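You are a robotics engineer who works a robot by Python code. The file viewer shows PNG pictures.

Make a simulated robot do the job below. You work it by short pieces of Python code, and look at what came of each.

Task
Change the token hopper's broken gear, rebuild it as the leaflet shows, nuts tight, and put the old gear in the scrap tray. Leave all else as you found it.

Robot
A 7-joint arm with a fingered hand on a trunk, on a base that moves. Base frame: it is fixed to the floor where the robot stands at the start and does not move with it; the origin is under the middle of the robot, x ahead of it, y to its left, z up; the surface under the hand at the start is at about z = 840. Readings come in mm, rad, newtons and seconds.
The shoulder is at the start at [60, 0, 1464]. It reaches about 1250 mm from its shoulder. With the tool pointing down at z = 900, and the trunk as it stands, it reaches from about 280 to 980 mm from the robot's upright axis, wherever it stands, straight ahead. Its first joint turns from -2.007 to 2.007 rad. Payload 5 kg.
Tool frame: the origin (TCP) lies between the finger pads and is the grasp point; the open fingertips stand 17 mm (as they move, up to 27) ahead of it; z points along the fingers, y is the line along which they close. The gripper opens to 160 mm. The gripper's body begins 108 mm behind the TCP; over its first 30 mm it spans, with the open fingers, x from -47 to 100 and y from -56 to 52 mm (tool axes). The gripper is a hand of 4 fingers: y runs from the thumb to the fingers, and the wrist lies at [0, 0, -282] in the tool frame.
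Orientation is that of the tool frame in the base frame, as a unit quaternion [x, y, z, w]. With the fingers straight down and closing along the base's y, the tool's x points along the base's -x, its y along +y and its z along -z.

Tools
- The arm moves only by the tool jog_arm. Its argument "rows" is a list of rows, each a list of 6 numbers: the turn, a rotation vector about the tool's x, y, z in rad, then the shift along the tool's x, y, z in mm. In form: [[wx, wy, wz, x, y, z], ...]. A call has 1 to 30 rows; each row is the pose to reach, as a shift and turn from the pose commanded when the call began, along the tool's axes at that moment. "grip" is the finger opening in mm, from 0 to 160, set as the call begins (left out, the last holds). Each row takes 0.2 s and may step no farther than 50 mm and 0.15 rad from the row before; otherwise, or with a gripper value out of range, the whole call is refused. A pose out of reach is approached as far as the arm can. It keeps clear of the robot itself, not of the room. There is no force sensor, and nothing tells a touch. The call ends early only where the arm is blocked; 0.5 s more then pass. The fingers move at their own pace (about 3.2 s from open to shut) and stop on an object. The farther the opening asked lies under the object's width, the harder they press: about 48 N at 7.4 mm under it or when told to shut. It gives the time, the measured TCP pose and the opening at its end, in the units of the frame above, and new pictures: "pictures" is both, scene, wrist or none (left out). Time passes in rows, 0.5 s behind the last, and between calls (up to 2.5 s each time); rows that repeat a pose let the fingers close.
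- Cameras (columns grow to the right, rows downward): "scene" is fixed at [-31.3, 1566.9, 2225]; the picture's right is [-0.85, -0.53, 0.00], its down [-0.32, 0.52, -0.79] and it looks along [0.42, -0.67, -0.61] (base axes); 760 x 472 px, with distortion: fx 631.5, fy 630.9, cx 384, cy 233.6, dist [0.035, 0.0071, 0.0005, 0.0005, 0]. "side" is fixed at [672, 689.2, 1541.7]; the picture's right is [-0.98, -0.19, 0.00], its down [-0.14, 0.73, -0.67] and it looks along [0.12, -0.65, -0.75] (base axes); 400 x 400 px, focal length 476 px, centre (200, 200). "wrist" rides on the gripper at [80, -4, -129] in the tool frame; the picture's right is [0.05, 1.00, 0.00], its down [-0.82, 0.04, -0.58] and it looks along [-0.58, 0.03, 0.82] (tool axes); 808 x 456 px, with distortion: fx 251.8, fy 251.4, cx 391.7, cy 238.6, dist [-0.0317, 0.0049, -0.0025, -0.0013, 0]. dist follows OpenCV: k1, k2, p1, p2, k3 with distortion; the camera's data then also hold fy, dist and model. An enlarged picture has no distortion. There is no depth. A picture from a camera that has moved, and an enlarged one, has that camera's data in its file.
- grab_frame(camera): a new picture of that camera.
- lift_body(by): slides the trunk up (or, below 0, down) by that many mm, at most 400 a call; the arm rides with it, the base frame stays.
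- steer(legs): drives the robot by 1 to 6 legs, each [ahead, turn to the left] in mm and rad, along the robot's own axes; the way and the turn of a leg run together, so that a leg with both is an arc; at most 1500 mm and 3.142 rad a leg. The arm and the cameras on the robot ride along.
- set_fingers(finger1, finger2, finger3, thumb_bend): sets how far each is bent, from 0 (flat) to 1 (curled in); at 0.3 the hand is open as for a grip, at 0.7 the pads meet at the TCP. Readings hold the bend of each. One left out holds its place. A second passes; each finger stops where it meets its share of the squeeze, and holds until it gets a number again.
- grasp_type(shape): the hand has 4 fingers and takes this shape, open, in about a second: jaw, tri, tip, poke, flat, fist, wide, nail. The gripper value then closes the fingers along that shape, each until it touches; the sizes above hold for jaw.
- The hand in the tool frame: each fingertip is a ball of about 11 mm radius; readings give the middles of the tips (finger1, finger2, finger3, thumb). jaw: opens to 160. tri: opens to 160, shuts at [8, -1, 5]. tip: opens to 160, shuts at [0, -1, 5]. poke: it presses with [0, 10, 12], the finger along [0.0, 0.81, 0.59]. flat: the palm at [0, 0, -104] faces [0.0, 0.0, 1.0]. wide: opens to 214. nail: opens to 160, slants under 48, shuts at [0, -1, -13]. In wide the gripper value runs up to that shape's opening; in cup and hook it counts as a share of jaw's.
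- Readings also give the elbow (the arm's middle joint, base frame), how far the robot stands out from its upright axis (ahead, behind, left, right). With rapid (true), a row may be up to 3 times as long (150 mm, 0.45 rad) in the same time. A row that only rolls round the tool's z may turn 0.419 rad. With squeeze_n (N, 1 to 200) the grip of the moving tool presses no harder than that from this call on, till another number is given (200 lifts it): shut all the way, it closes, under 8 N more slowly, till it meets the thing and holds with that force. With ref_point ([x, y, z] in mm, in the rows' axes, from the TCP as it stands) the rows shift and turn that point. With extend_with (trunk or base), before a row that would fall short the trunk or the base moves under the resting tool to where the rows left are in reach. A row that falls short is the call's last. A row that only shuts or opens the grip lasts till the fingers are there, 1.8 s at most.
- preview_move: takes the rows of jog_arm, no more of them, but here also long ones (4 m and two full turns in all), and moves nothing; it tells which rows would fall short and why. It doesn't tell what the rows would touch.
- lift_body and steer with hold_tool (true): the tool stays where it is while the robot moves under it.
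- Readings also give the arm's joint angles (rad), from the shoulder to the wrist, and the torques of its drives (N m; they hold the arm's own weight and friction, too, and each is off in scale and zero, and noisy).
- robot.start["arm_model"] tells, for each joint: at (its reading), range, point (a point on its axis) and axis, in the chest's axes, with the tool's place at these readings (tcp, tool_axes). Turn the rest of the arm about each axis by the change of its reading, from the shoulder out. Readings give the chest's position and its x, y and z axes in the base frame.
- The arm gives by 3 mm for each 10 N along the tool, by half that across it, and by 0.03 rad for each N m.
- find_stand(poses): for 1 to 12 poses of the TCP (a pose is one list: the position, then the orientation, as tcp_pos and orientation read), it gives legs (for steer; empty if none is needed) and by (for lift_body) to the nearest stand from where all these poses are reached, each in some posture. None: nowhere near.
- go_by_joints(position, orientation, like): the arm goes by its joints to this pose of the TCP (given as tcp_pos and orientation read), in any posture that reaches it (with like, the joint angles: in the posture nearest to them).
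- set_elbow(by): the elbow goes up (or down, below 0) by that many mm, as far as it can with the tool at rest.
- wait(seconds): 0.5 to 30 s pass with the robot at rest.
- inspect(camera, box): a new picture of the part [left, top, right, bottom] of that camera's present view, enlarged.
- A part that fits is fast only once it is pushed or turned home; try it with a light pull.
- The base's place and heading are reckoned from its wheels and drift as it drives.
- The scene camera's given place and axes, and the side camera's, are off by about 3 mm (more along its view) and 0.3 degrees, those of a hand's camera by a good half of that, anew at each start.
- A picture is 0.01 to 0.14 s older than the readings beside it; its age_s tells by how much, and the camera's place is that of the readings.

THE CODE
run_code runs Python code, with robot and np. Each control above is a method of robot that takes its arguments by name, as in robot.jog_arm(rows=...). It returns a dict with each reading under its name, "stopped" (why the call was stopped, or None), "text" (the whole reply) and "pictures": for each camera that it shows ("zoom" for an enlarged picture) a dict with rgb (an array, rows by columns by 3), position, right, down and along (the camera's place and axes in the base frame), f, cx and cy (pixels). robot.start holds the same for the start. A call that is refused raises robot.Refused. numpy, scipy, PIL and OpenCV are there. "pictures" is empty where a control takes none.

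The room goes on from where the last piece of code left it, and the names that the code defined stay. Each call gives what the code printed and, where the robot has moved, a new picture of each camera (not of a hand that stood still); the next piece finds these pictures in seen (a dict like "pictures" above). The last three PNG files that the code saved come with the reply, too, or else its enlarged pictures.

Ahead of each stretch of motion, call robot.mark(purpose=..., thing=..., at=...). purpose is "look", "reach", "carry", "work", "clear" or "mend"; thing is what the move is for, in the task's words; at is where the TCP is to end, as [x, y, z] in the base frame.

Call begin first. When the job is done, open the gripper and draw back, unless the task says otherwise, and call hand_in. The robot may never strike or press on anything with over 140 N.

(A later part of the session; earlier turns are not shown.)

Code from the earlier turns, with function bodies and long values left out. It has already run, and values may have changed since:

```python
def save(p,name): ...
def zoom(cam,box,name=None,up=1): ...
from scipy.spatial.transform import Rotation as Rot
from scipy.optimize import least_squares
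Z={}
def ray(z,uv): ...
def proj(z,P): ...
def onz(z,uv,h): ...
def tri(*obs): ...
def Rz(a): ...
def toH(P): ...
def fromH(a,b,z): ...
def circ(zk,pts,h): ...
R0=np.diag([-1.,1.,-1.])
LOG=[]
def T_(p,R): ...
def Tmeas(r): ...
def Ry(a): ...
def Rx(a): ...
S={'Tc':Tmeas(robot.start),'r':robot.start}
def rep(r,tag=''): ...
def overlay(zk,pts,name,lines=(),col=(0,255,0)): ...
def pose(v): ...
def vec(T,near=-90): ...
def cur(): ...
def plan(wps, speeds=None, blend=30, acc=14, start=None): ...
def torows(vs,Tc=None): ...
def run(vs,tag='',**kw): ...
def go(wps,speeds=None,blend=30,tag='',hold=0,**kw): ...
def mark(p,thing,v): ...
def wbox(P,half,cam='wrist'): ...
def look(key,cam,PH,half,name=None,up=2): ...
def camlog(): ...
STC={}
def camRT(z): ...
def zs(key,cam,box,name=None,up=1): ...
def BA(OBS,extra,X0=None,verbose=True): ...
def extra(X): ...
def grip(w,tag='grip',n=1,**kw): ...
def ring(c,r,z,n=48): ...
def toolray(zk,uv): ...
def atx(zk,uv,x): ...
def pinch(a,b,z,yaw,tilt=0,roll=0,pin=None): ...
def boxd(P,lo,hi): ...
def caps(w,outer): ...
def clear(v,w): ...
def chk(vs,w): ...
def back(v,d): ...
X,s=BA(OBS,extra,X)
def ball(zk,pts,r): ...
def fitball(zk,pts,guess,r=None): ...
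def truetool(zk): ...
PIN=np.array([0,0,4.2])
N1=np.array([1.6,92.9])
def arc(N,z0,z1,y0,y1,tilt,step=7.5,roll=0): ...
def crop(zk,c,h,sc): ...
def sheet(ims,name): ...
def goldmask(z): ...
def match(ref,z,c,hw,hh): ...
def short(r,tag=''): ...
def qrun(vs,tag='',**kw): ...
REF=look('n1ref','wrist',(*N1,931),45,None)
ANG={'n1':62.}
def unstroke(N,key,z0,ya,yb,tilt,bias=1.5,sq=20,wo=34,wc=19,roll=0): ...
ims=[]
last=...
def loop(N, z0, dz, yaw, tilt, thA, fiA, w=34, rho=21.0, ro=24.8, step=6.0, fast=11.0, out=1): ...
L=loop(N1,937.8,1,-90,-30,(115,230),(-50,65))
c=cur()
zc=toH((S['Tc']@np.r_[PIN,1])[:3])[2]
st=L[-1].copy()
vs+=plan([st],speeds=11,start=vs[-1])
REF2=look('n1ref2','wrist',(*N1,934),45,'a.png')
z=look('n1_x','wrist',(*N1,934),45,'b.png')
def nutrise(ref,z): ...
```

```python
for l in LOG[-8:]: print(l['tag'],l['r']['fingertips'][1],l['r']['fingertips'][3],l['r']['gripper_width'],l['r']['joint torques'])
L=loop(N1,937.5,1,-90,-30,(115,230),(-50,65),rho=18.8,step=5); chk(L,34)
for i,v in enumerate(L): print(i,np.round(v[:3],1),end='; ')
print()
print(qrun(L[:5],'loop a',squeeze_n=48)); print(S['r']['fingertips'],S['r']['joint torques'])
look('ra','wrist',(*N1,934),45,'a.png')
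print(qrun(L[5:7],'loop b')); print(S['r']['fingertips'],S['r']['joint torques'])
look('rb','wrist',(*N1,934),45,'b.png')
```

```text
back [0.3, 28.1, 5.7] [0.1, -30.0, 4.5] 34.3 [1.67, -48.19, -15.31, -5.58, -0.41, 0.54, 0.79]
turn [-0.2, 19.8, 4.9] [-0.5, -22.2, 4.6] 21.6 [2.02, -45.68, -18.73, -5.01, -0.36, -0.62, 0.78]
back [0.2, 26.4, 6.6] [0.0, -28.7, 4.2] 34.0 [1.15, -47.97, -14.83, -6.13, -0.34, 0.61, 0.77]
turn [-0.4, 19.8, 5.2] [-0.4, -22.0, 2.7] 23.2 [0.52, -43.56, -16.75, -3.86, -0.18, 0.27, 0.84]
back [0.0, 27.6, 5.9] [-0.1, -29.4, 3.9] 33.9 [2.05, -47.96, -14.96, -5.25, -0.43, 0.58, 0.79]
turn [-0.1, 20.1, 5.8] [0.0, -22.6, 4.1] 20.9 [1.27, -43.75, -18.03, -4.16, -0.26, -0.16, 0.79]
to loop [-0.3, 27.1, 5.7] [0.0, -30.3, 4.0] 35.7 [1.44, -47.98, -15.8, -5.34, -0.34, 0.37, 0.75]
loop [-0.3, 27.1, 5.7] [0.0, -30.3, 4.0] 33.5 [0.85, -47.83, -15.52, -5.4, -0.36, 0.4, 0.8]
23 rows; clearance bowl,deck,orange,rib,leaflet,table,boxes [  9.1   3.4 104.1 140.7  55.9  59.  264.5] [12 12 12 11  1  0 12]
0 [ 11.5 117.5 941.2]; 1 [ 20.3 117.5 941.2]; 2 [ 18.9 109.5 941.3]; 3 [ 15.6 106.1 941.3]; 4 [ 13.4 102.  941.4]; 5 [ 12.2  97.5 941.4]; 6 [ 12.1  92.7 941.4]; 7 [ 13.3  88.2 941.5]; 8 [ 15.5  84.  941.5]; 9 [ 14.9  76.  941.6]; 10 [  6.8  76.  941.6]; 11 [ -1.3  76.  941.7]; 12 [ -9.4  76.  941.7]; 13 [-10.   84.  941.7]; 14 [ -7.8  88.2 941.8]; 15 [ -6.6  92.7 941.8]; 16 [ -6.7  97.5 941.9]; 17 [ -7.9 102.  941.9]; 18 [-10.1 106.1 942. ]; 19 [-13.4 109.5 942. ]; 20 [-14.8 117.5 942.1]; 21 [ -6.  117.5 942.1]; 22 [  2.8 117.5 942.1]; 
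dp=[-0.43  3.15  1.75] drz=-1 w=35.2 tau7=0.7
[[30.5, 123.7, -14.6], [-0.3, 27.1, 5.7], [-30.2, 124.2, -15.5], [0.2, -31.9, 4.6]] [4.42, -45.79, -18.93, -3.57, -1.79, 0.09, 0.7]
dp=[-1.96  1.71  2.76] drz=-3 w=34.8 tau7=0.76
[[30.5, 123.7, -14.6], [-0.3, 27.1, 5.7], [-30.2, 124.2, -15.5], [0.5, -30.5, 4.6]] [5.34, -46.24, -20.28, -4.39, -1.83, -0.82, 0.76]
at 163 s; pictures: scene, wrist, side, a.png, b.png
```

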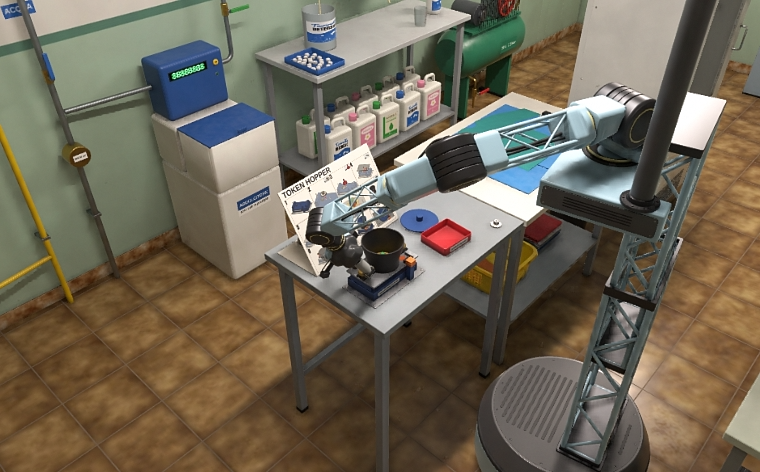

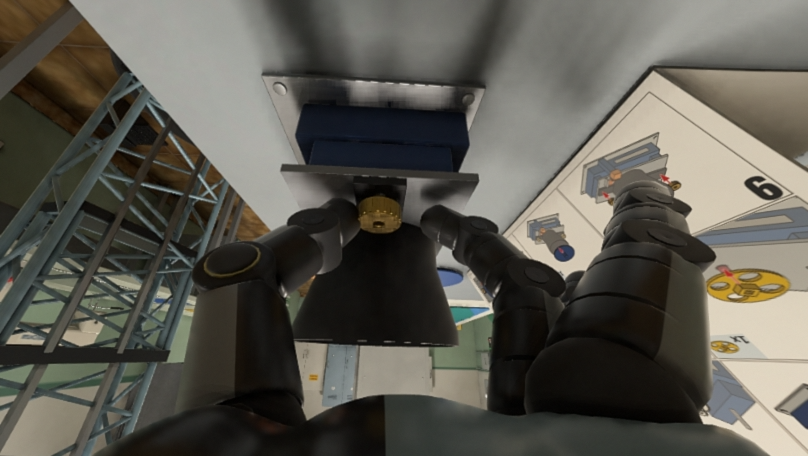

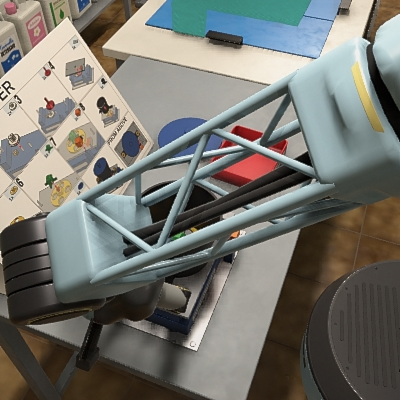

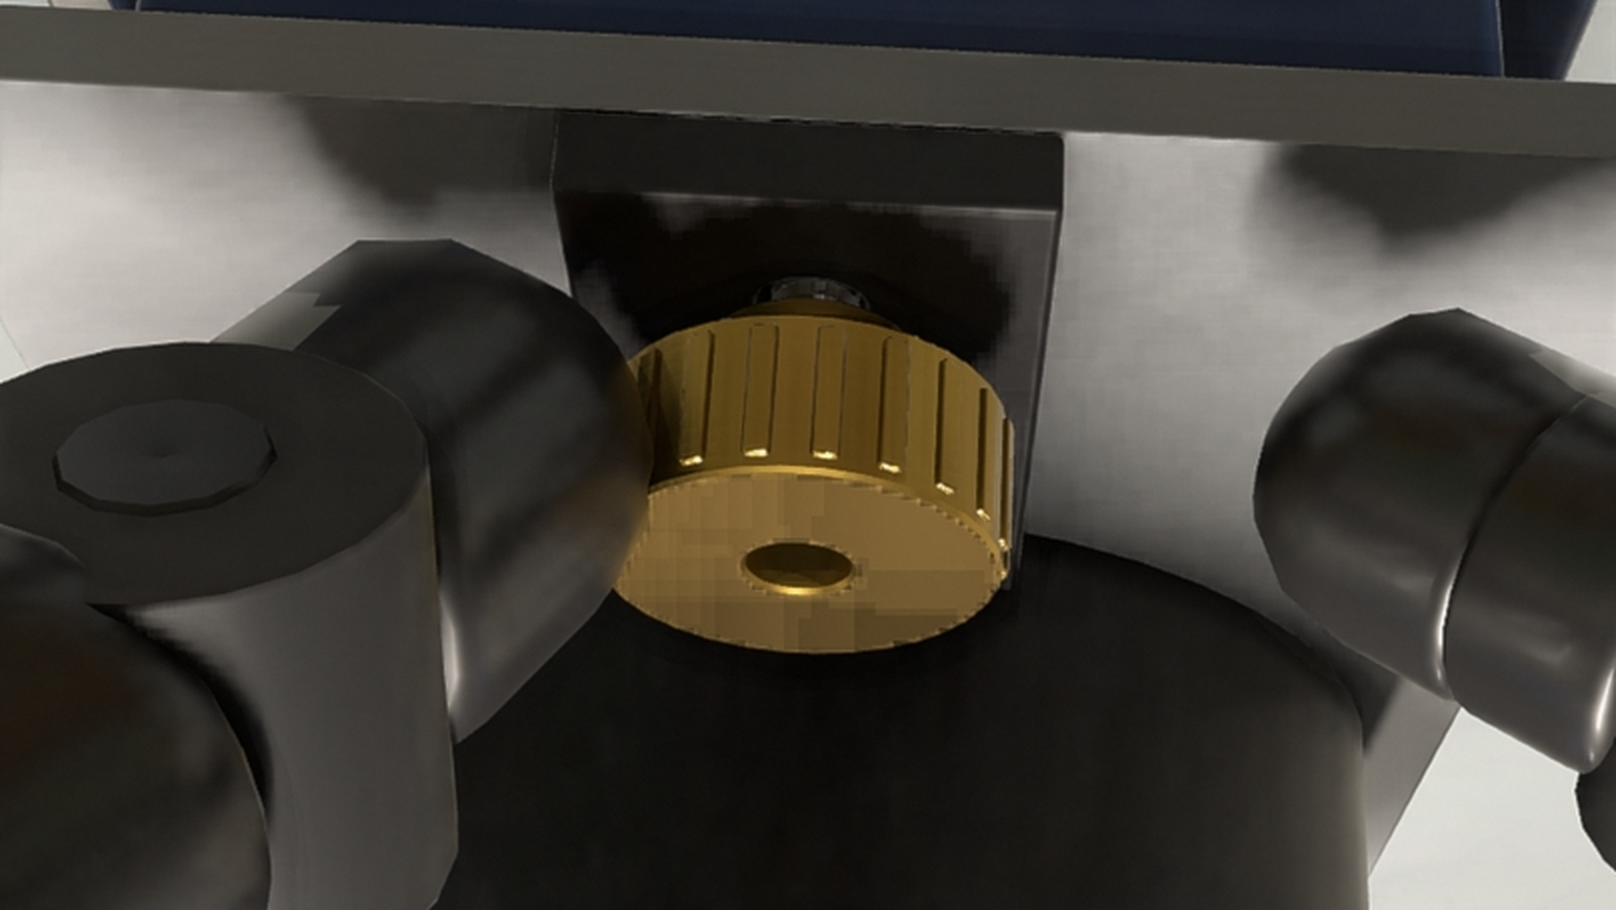

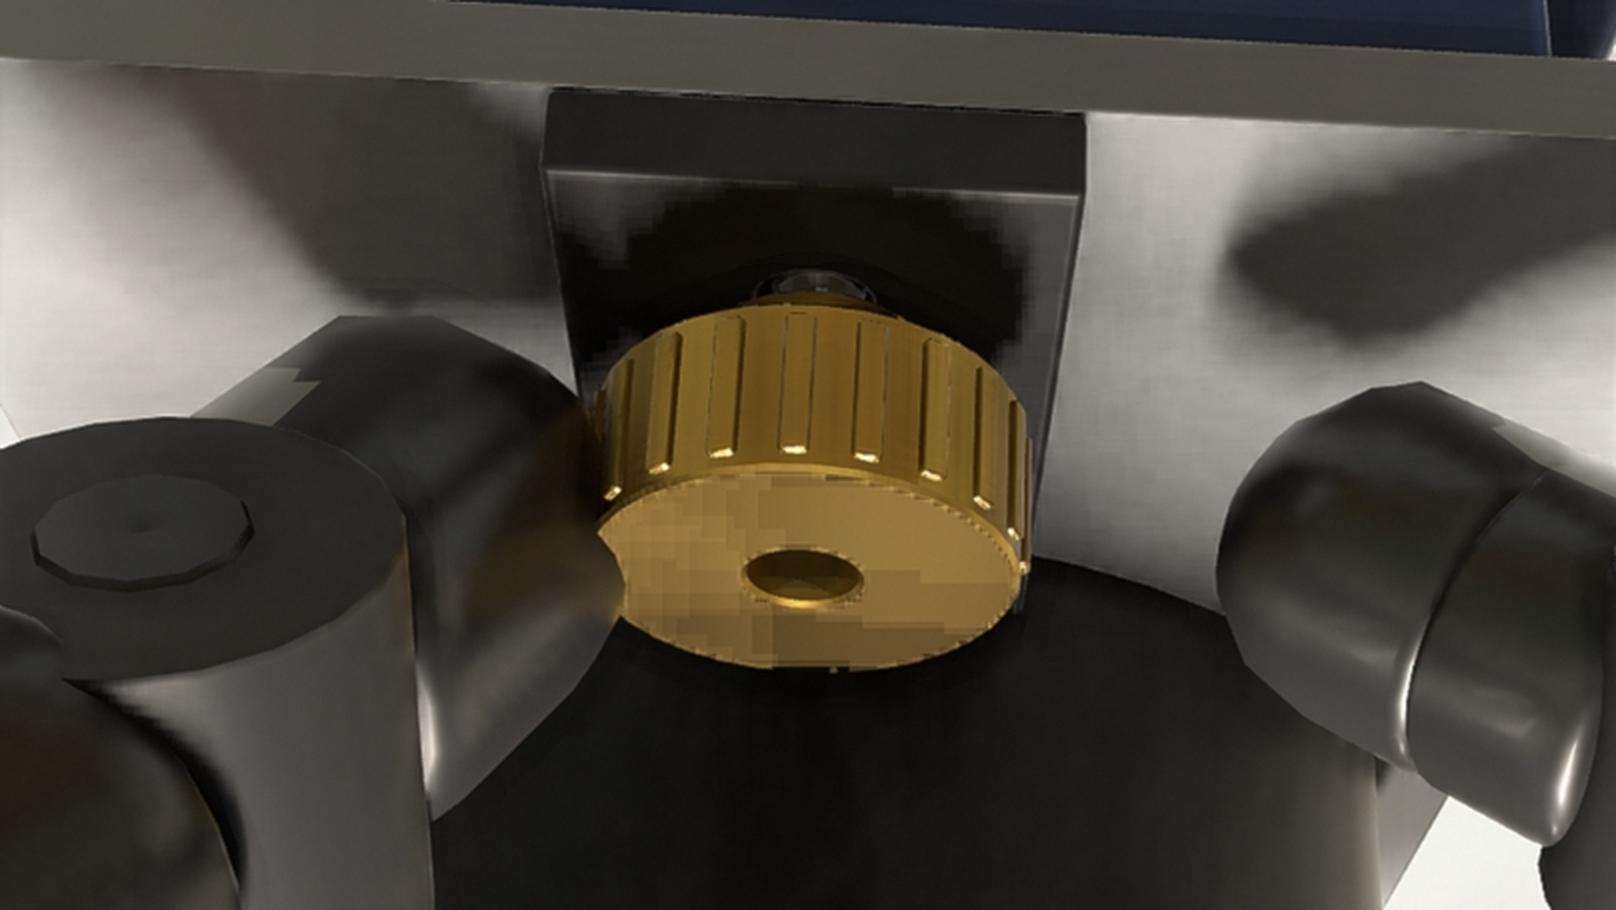

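```python
def ribphase(zk,hole,gl,top):
    c=toH(onz(zk,hole,top)); o=[]
    for g in gl:
        p=toH(onz(zk,g,top-0.9)); o.append((np.degrees(np.arctan2(p[1]-c[1],p[0]-c[0])),np.hypot(*(p-c)[:2])))
    o=np.array(o); return c,o[:,0],o[:,0]%18,o[:,1].mean()
top=942.6
print(ribphase('n1ref2',(812,594),[(695,508),(752,497),(814,495),(876,502),(931,517)],top))
print(ribphase('n1_x',(811,594),[(697,507),(755,497),(817,495),(879,502),(933,517)],top))
print(ribphase('ra',(799,567),[(692,460),(756,453),(825,455),(891,467),(946,488)],top))
print(ribphase('rb',(804,576),[(659,468),(722,453),(794,449),(867,457),(933,475)],top))
```

```text
(array([  2.33,  88.55, 942.6 ]), array([126.3 , 108.55,  91.45,  74.09,  56.29]), array([0.3 , 0.55, 1.45, 2.09, 2.29]), np.float64(13.568921970711068))
(array([  2.3 ,  88.54, 942.6 ]), array([125.35, 107.51,  90.29,  72.93,  55.49]), array([17.35, 17.51,  0.29,  0.93,  1.49]), np.float64(13.56622179277843))
(array([  1.49,  93.83, 942.6 ]), array([117.75, 100.29,  82.53,  64.87,  47.19]), array([ 9.75, 10.29, 10.53, 10.87, 11.19]), np.float64(13.161765325503893))
(array([  1.78,  93.3 , 942.6 ]), array([127.9 , 110.1 ,  92.37,  74.63,  56.87]), array([1.9 , 2.1 , 2.37, 2.63, 2.87]), np.float64(13.276320234059877))
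at 163 s; pictures: none, as the robot has not moved
```

```python
def fixcam(zk,obs,rot=False):
    # shift this station so that known landmarks fit; returns residuals
    z=Z[zk] if isinstance(zk,str) else zk; st=z['st']
    def res(x):
        STC[st]=(Rot.from_rotvec(x[3:]*1e-3).as_matrix(),x[:3].copy())
        return np.r_[np.concatenate([(proj(Z[o[2]] if len(o)>2 else z,X[o[0]] if isinstance(o[0],str) else fromH(*o[0]))-np.array(o[1]))/1.5 for o in obs]),x[:3]/1.0,x[3:]/1.5]
    s=least_squares(res,np.zeros(6)); r=res(s.x); return s.x,np.abs(r[:-6]).max()*1.5
def onaxis(zk,uv,N):
    p,d=ray(zk,uv); c=fromH(*N,0); t=((c[:2]-p[:2])@d[:2])/(d[:2]@d[:2]); return toH(p+t*d)
for zk,a,b,h in (('w6b',(461,196),(1033,101),(809,537)),('n1ref2',(587,247),(1057,268),(812,594)),('ra',(553,183),(1062,210),(799,567)),('rb',(542,168),(1084,196),(804,576))):
    print(zk,fixcam(zk,[('ear1N',a),('ear1L',b)]),onaxis(zk,h,N1),vec(truetool(zk)))
```

```text
w6b (array([-0.2 , -0.39, -0.65, -0.05, -0.78, -0.46]), np.float64(1.5254466544324146)) [  1.85  92.82 939.52] [   2.03   93.74  940.28 -110.2   -30.09   -0.19]
n1ref2 (array([-0.06,  1.32, -1.62,  0.63, -0.93, -0.63]), np.float64(2.308715008444665)) [  1.92  92.91 942.21] [  3.52 116.16 942.78 -90.04 -30.38  -0.05]
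ra (array([ 0.22, -1.  , -0.1 , -0.23, -0.38, -0.08]), np.float64(0.7539937636904028)) [  1.91  92.89 942.53] [ 12.59 102.57 943.67 -90.05 -30.19   0.1 ]
rb (array([-0.14, -1.54, -0.78, -0.21, -0.62, -0.37]), np.float64(1.3092465231180768)) [  1.96  92.89 942.44] [  9.93  92.59 942.98 -90.09 -30.36   0.14]
at 163 s; pictures: none, as the robot has not moved
```

```python
print(qrun(L[7:],'loop c'))
z=look('n1_x','wrist',(*N1,934),45,'a.png'); print(nutrise(REF2,z))
sheet([crop('n1ref2',(812,470),120,3),crop('n1_x',proj(z,fromH(*N1,934)),120,3)],'b.png')
```

```text
dp=[0.1  0.02 3.26] drz=1 w=32.5 tau7=0.84
(np.float64(0.4144108682753379), 0.9644339084625244)
at 168 s; pictures: scene, wrist, side, a.png, b.png
```

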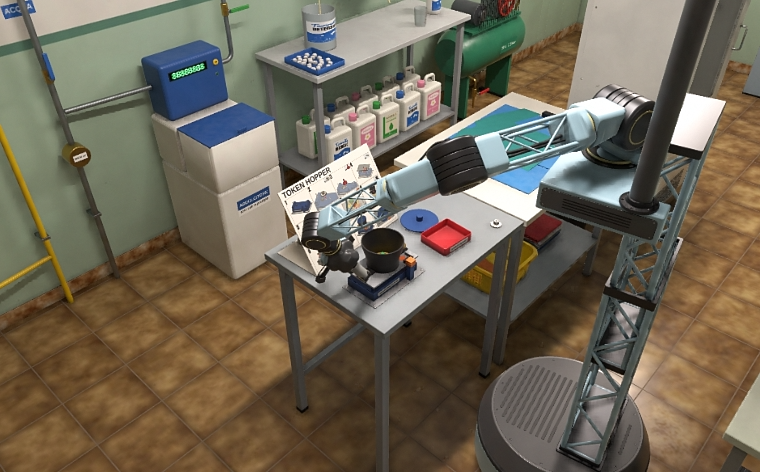

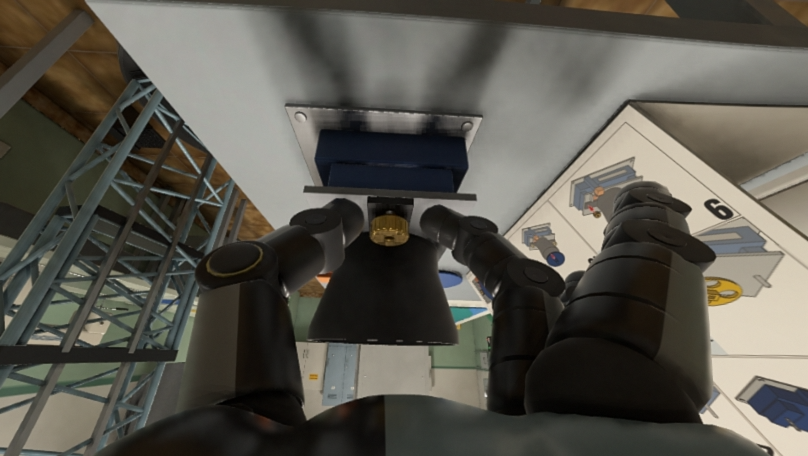

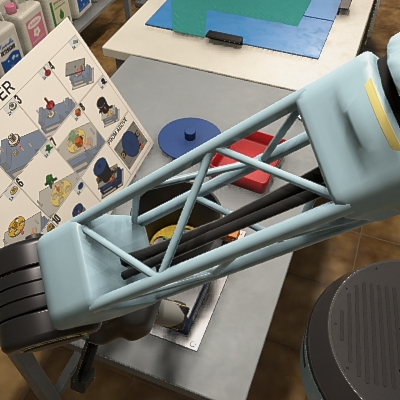

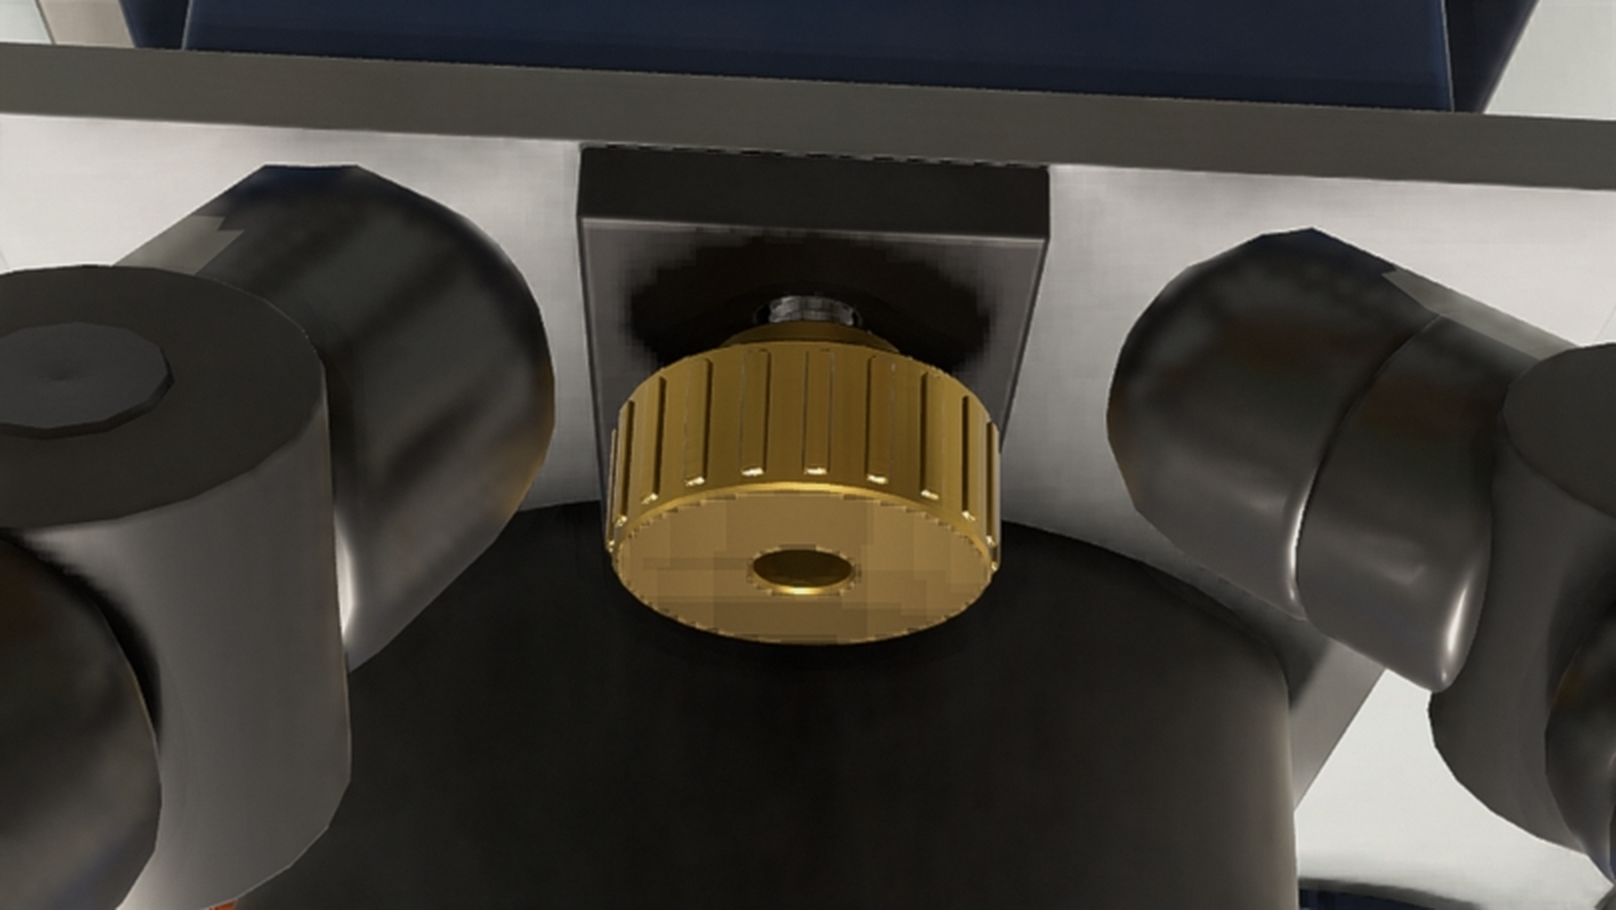

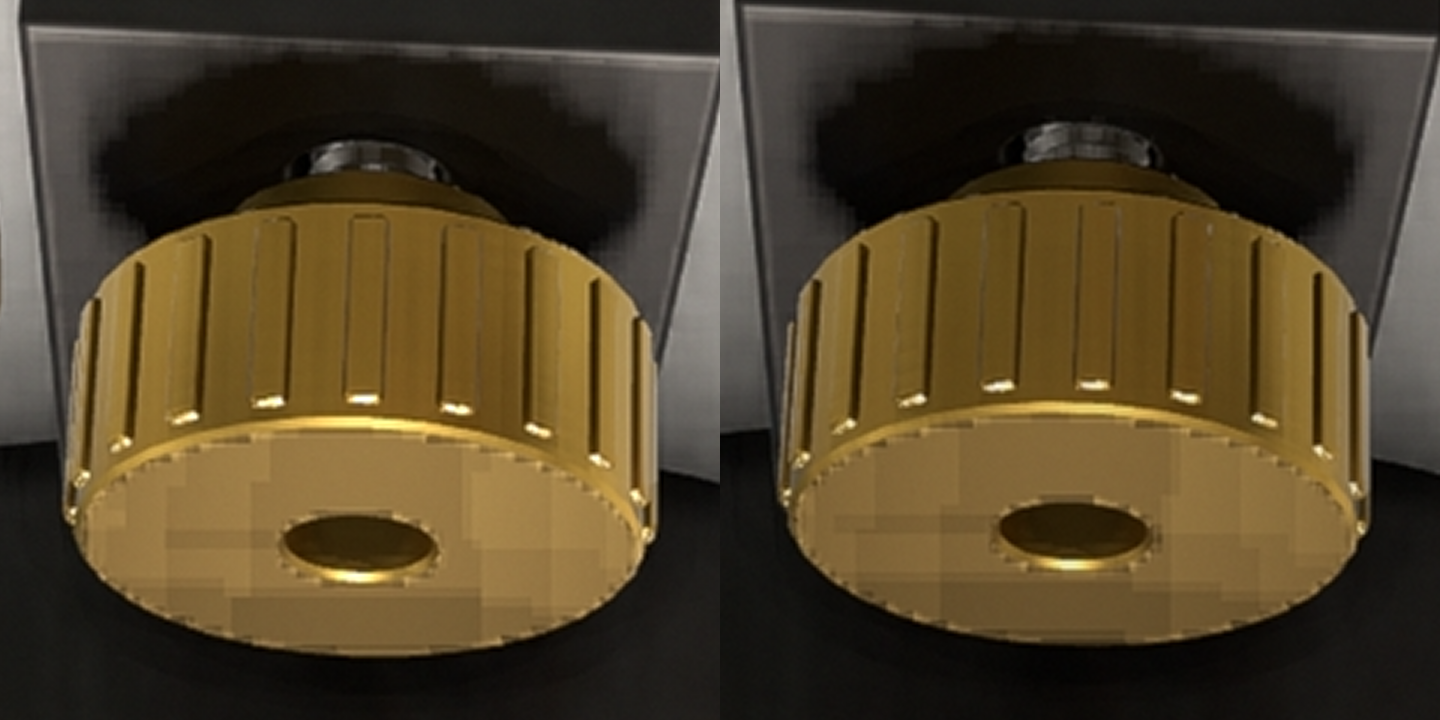

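```python
def loop(N,z0,dz,yaw,tilt,thA,fiA,w=34,rho=16.5,ro=24.8,da=18.,fast=13.0,out=1,zt=0):
    ey=(Rz(np.radians(yaw))@R0)[:2,1]; yt,yf=-(w/2+12.2),(w/2+9.9)
    def seg(A,yb,dzs):
        a0,a1=A; sg=np.sign(a1-a0); n=int(np.ceil((abs(a1-a0)-12)/da))
        AR=[(a0,ro)]+[(a0+sg*7+(a1-a0-sg*12)*k/n,rho) for k in range(n+1)]+[(a1,ro)]
        return [np.r_[r*np.array([np.cos(np.radians(a)),np.sin(np.radians(a))])-yb*ey,dzs] for a,r in AR]
    def line(p,q):
        n=int(np.ceil(np.linalg.norm(q-p)/fast)); return [p+(q-p)*k/n for k in range(1,n)]
    T=seg(thA,yt,zt);F=seg(fiA,yf,0)
    if out<0: T,F=F,T
    m=(F[-1]+T[0])/2
    P=line(m,T[0])+T+line(T[-1],F[0])+F+line(F[-1],m)+[m]
    return [pinch(*(N+p[:2]),z0+p[2]+dz*(i+1)/len(P),yaw,tilt) for i,p in enumerate(P)]
N1=np.array([1.8,92.8])
rise=0.41
for i in range(2):
    L=loop(N1,936.3+rise,1,-90,-30,(112,235),(-55,68))
    if i==0: chk(L,34)
    print(qrun(L,'loop'))
    z=look('n1_x','wrist',(*N1,934),45,'ab'[i]+'.png'); new,sc=nutrise(REF2,z); print('rise',3.0+new,sc)
    if new-rise<0.3: rise=new; break
    rise=new
```

```text
25 rows; clearance bowl,deck,orange,rib,leaflet,table,boxes [  7.6   0.6 102.5 139.3  52.8  58.2 262.7] [13 14 13 12  2  0 13]
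dp=[-0.12  0.82 -0.15] drz=-2 w=32.4 tau7=0.79
rise 4.428009740329665 0.9360739588737488
dp=[ 0.21  0.68 -0.97] drz=-2 w=33.8 tau7=0.8
rise 4.271389317196735 0.9933254718780518
at 178 s; pictures: scene, wrist, side, a.png, b.png
```

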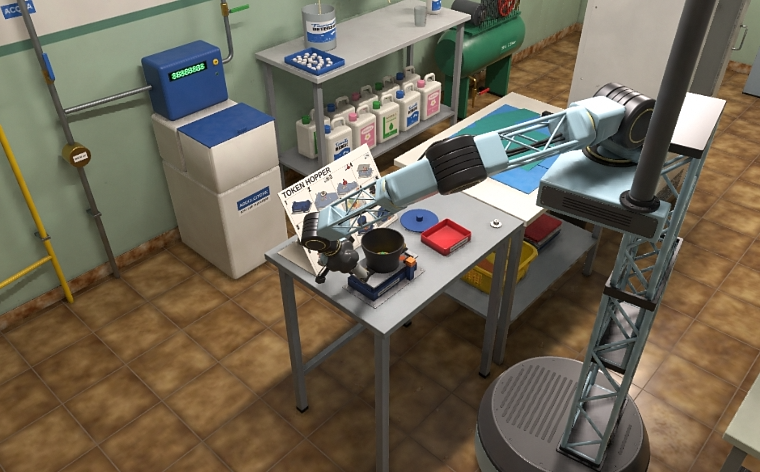

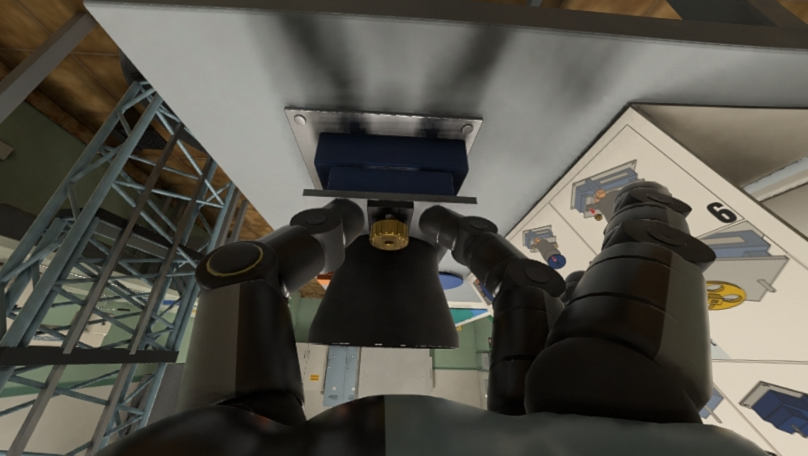

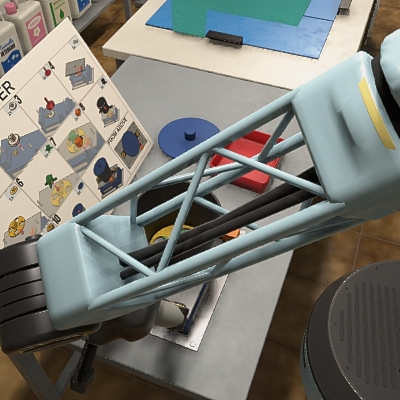

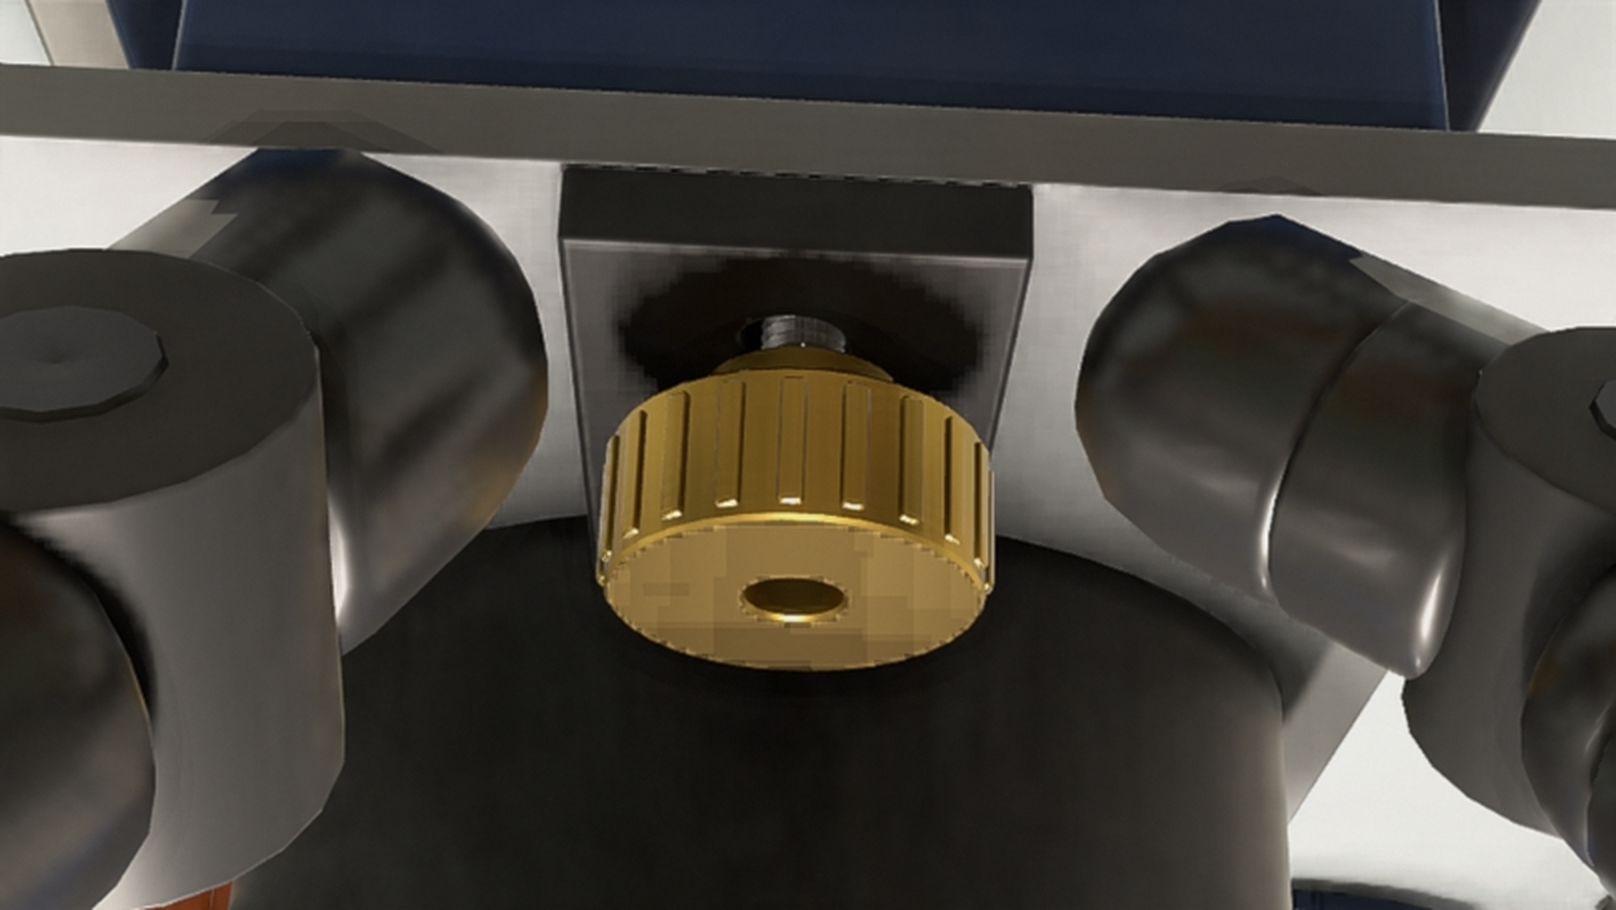

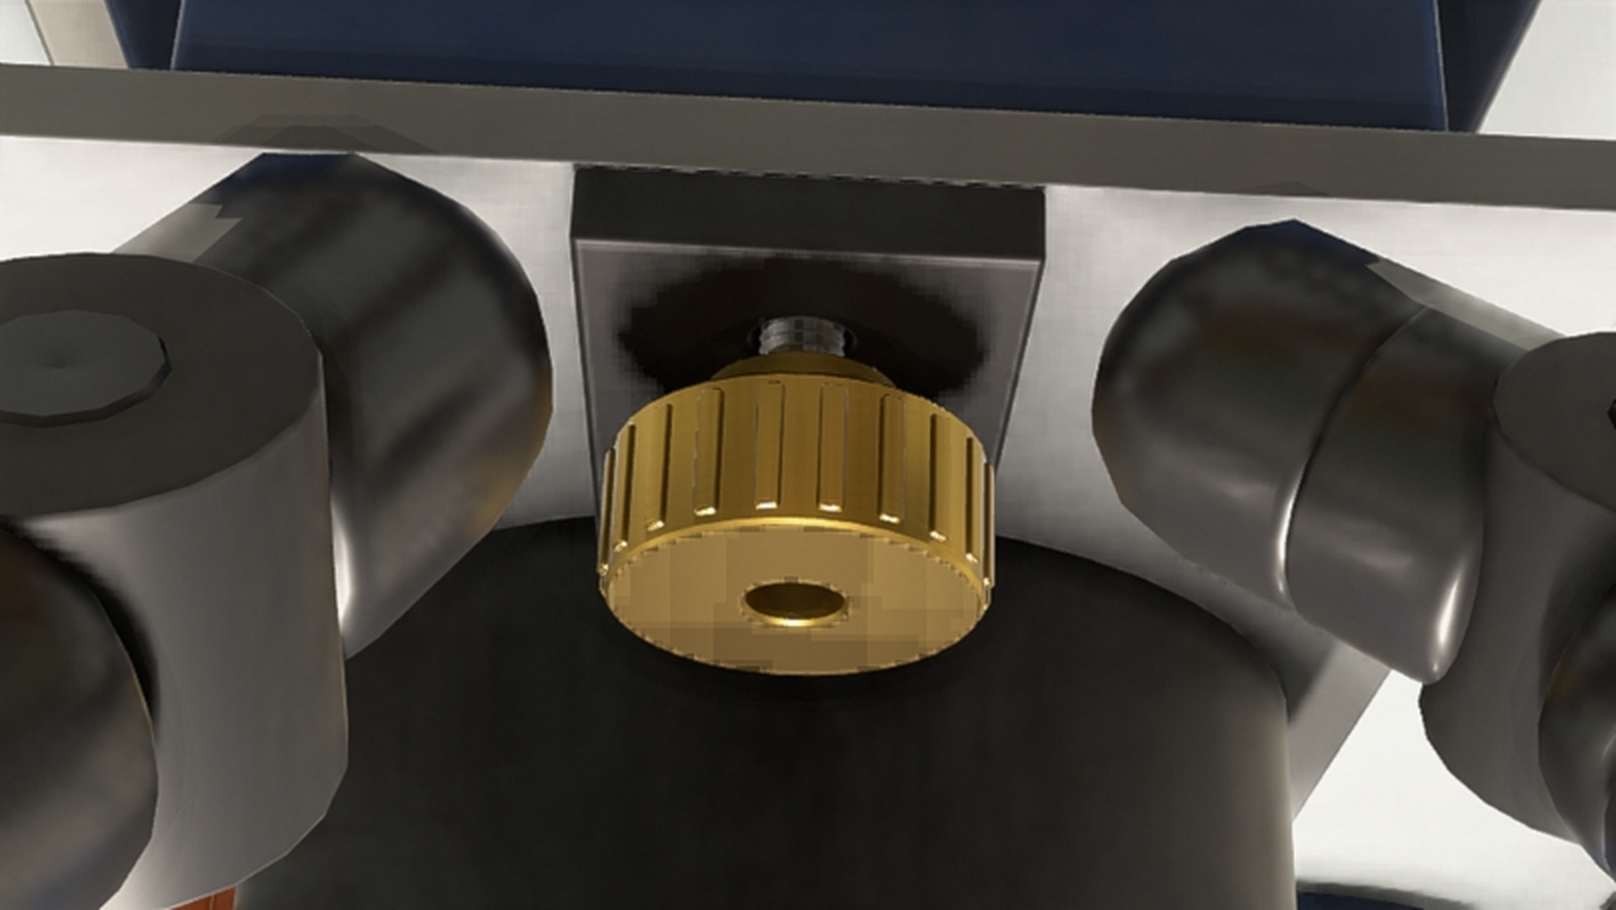

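```python
g=pinch(*N1,938.3,-90,-30)
print(qrun(plan([g],speeds=11),'centre'))
print(qrun([g]*4+arc(N1,938.3,941.3,-90,-65,-30),'pull',grip=19,squeeze_n=20))
z=look('n1_x','wrist',(*N1,936),45,'a.png')
```

```text
dp=[-0.32 -0.77  0.36] drz=-4 w=33.9 tau7=0.87
dp=[0.55 1.16 1.96] drz=-4 w=21.4 tau7=0.86
at 182 s; pictures: scene, wrist, side, a.png
```

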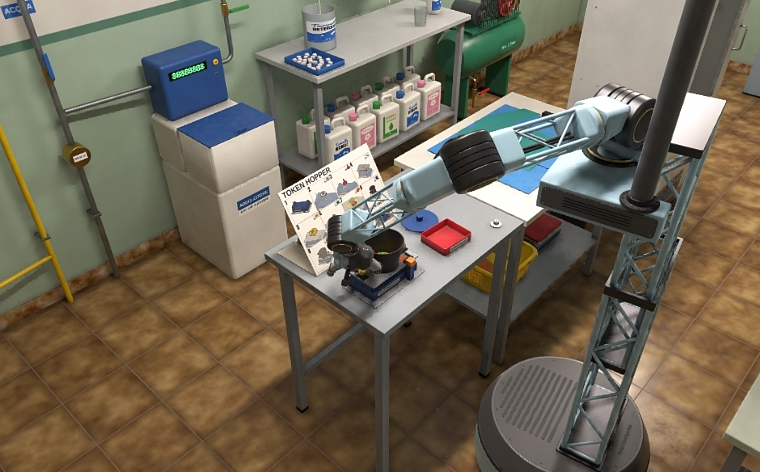

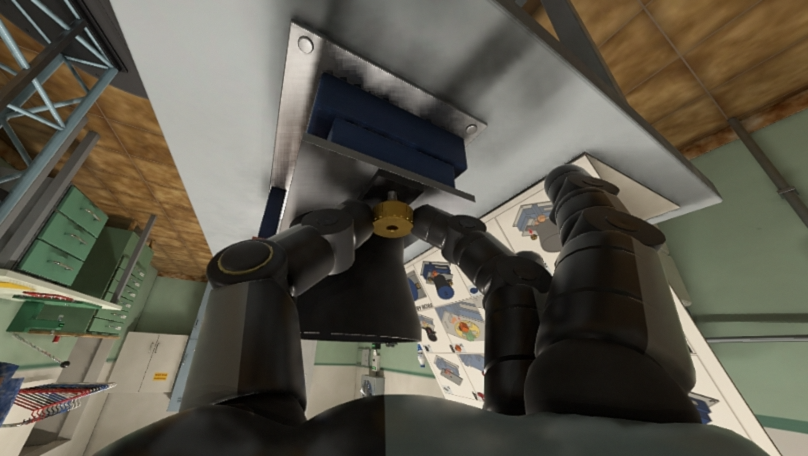

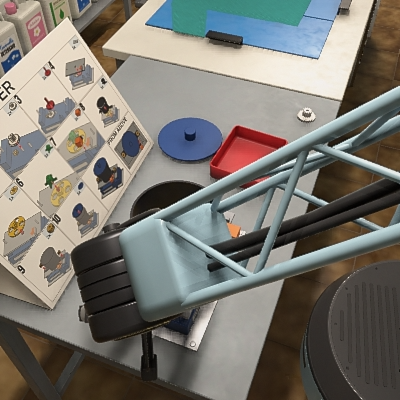

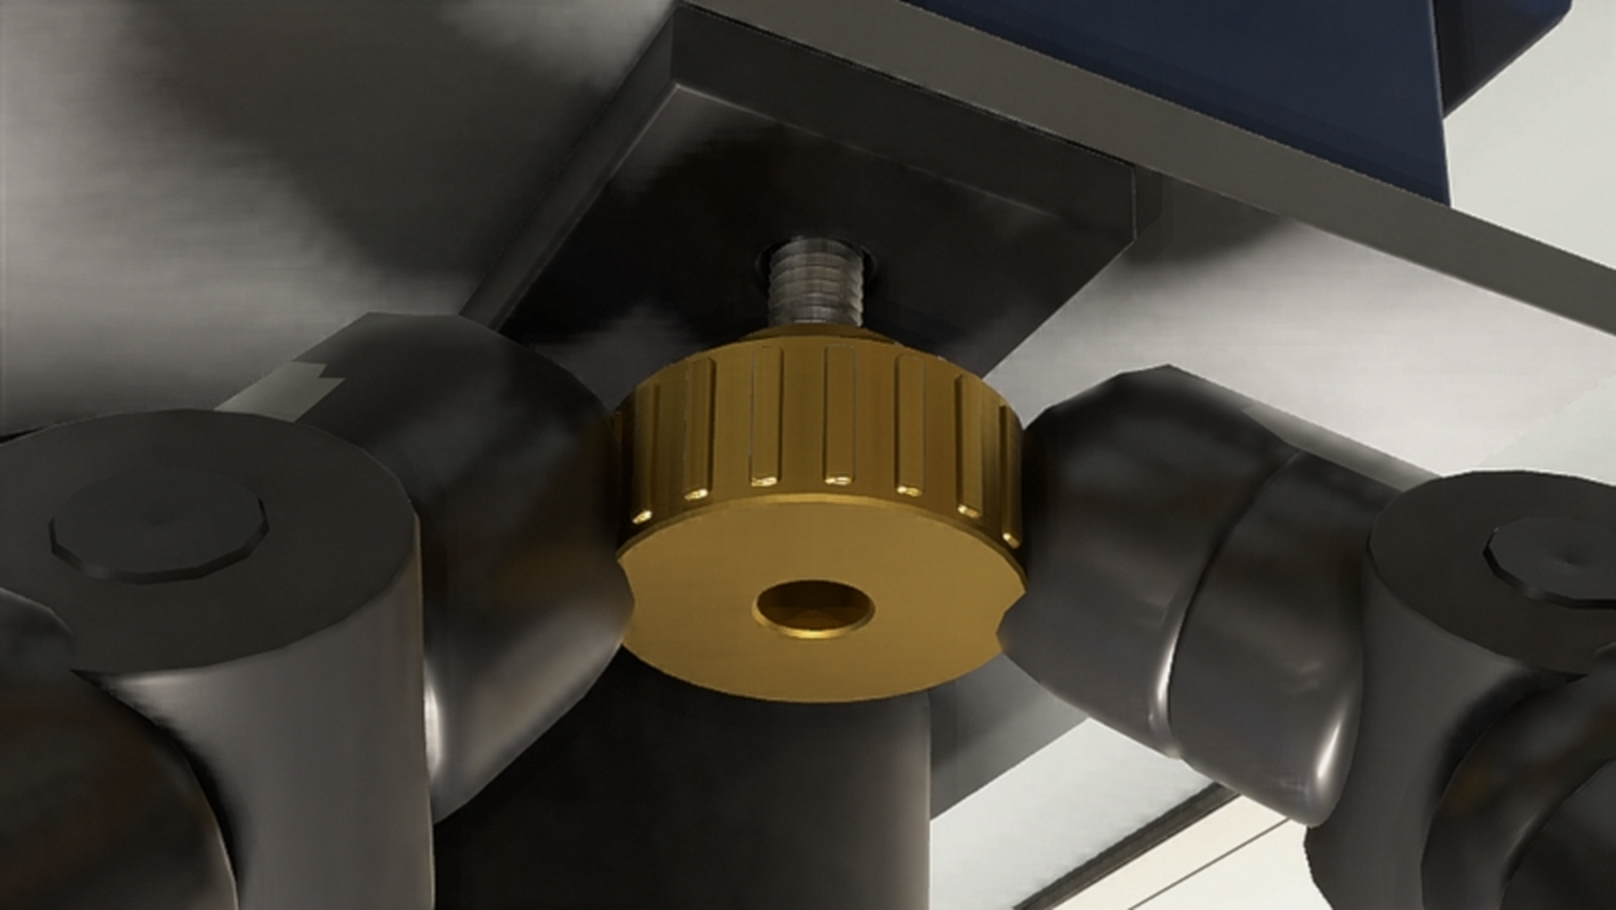

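```python
vs=[pinch(*N1,941.3,-65+(-80+65)*k,-30+26*k) for k in np.linspace(0,1,7)[1:]]
up=plan([pinch(*N1,957,-80,-4)],speeds=8,start=vs[-1])
chk(vs+up,22)
mark('carry','left nut',up[-1])
print(qrun(vs,'pivot',grip=19,squeeze_n=7))
look('pa','wrist',(*N1,940),45,'a.png')
print(qrun(up,'lift',grip=19,squeeze_n=15))
look('pb','wrist',(*N1,952),45,'b.png')
look('pc','scene',(*N1,950),22,'c.png')
```

```text
9 rows; clearance bowl,deck,orange,rib,leaflet,table,boxes [ 16.    6.8 117.4 151.4  80.6  64.7 294.9] [8 0 0 0 5 0 5]
dp=[0.77 1.45 0.91] drz=0 w=20.1 tau7=0.77
dp=[1.37 0.44 0.01] drz=0 w=20.2 tau7=0.8
at 185 s; pictures: scene, wrist, side, a.png, b.png, c.png
```

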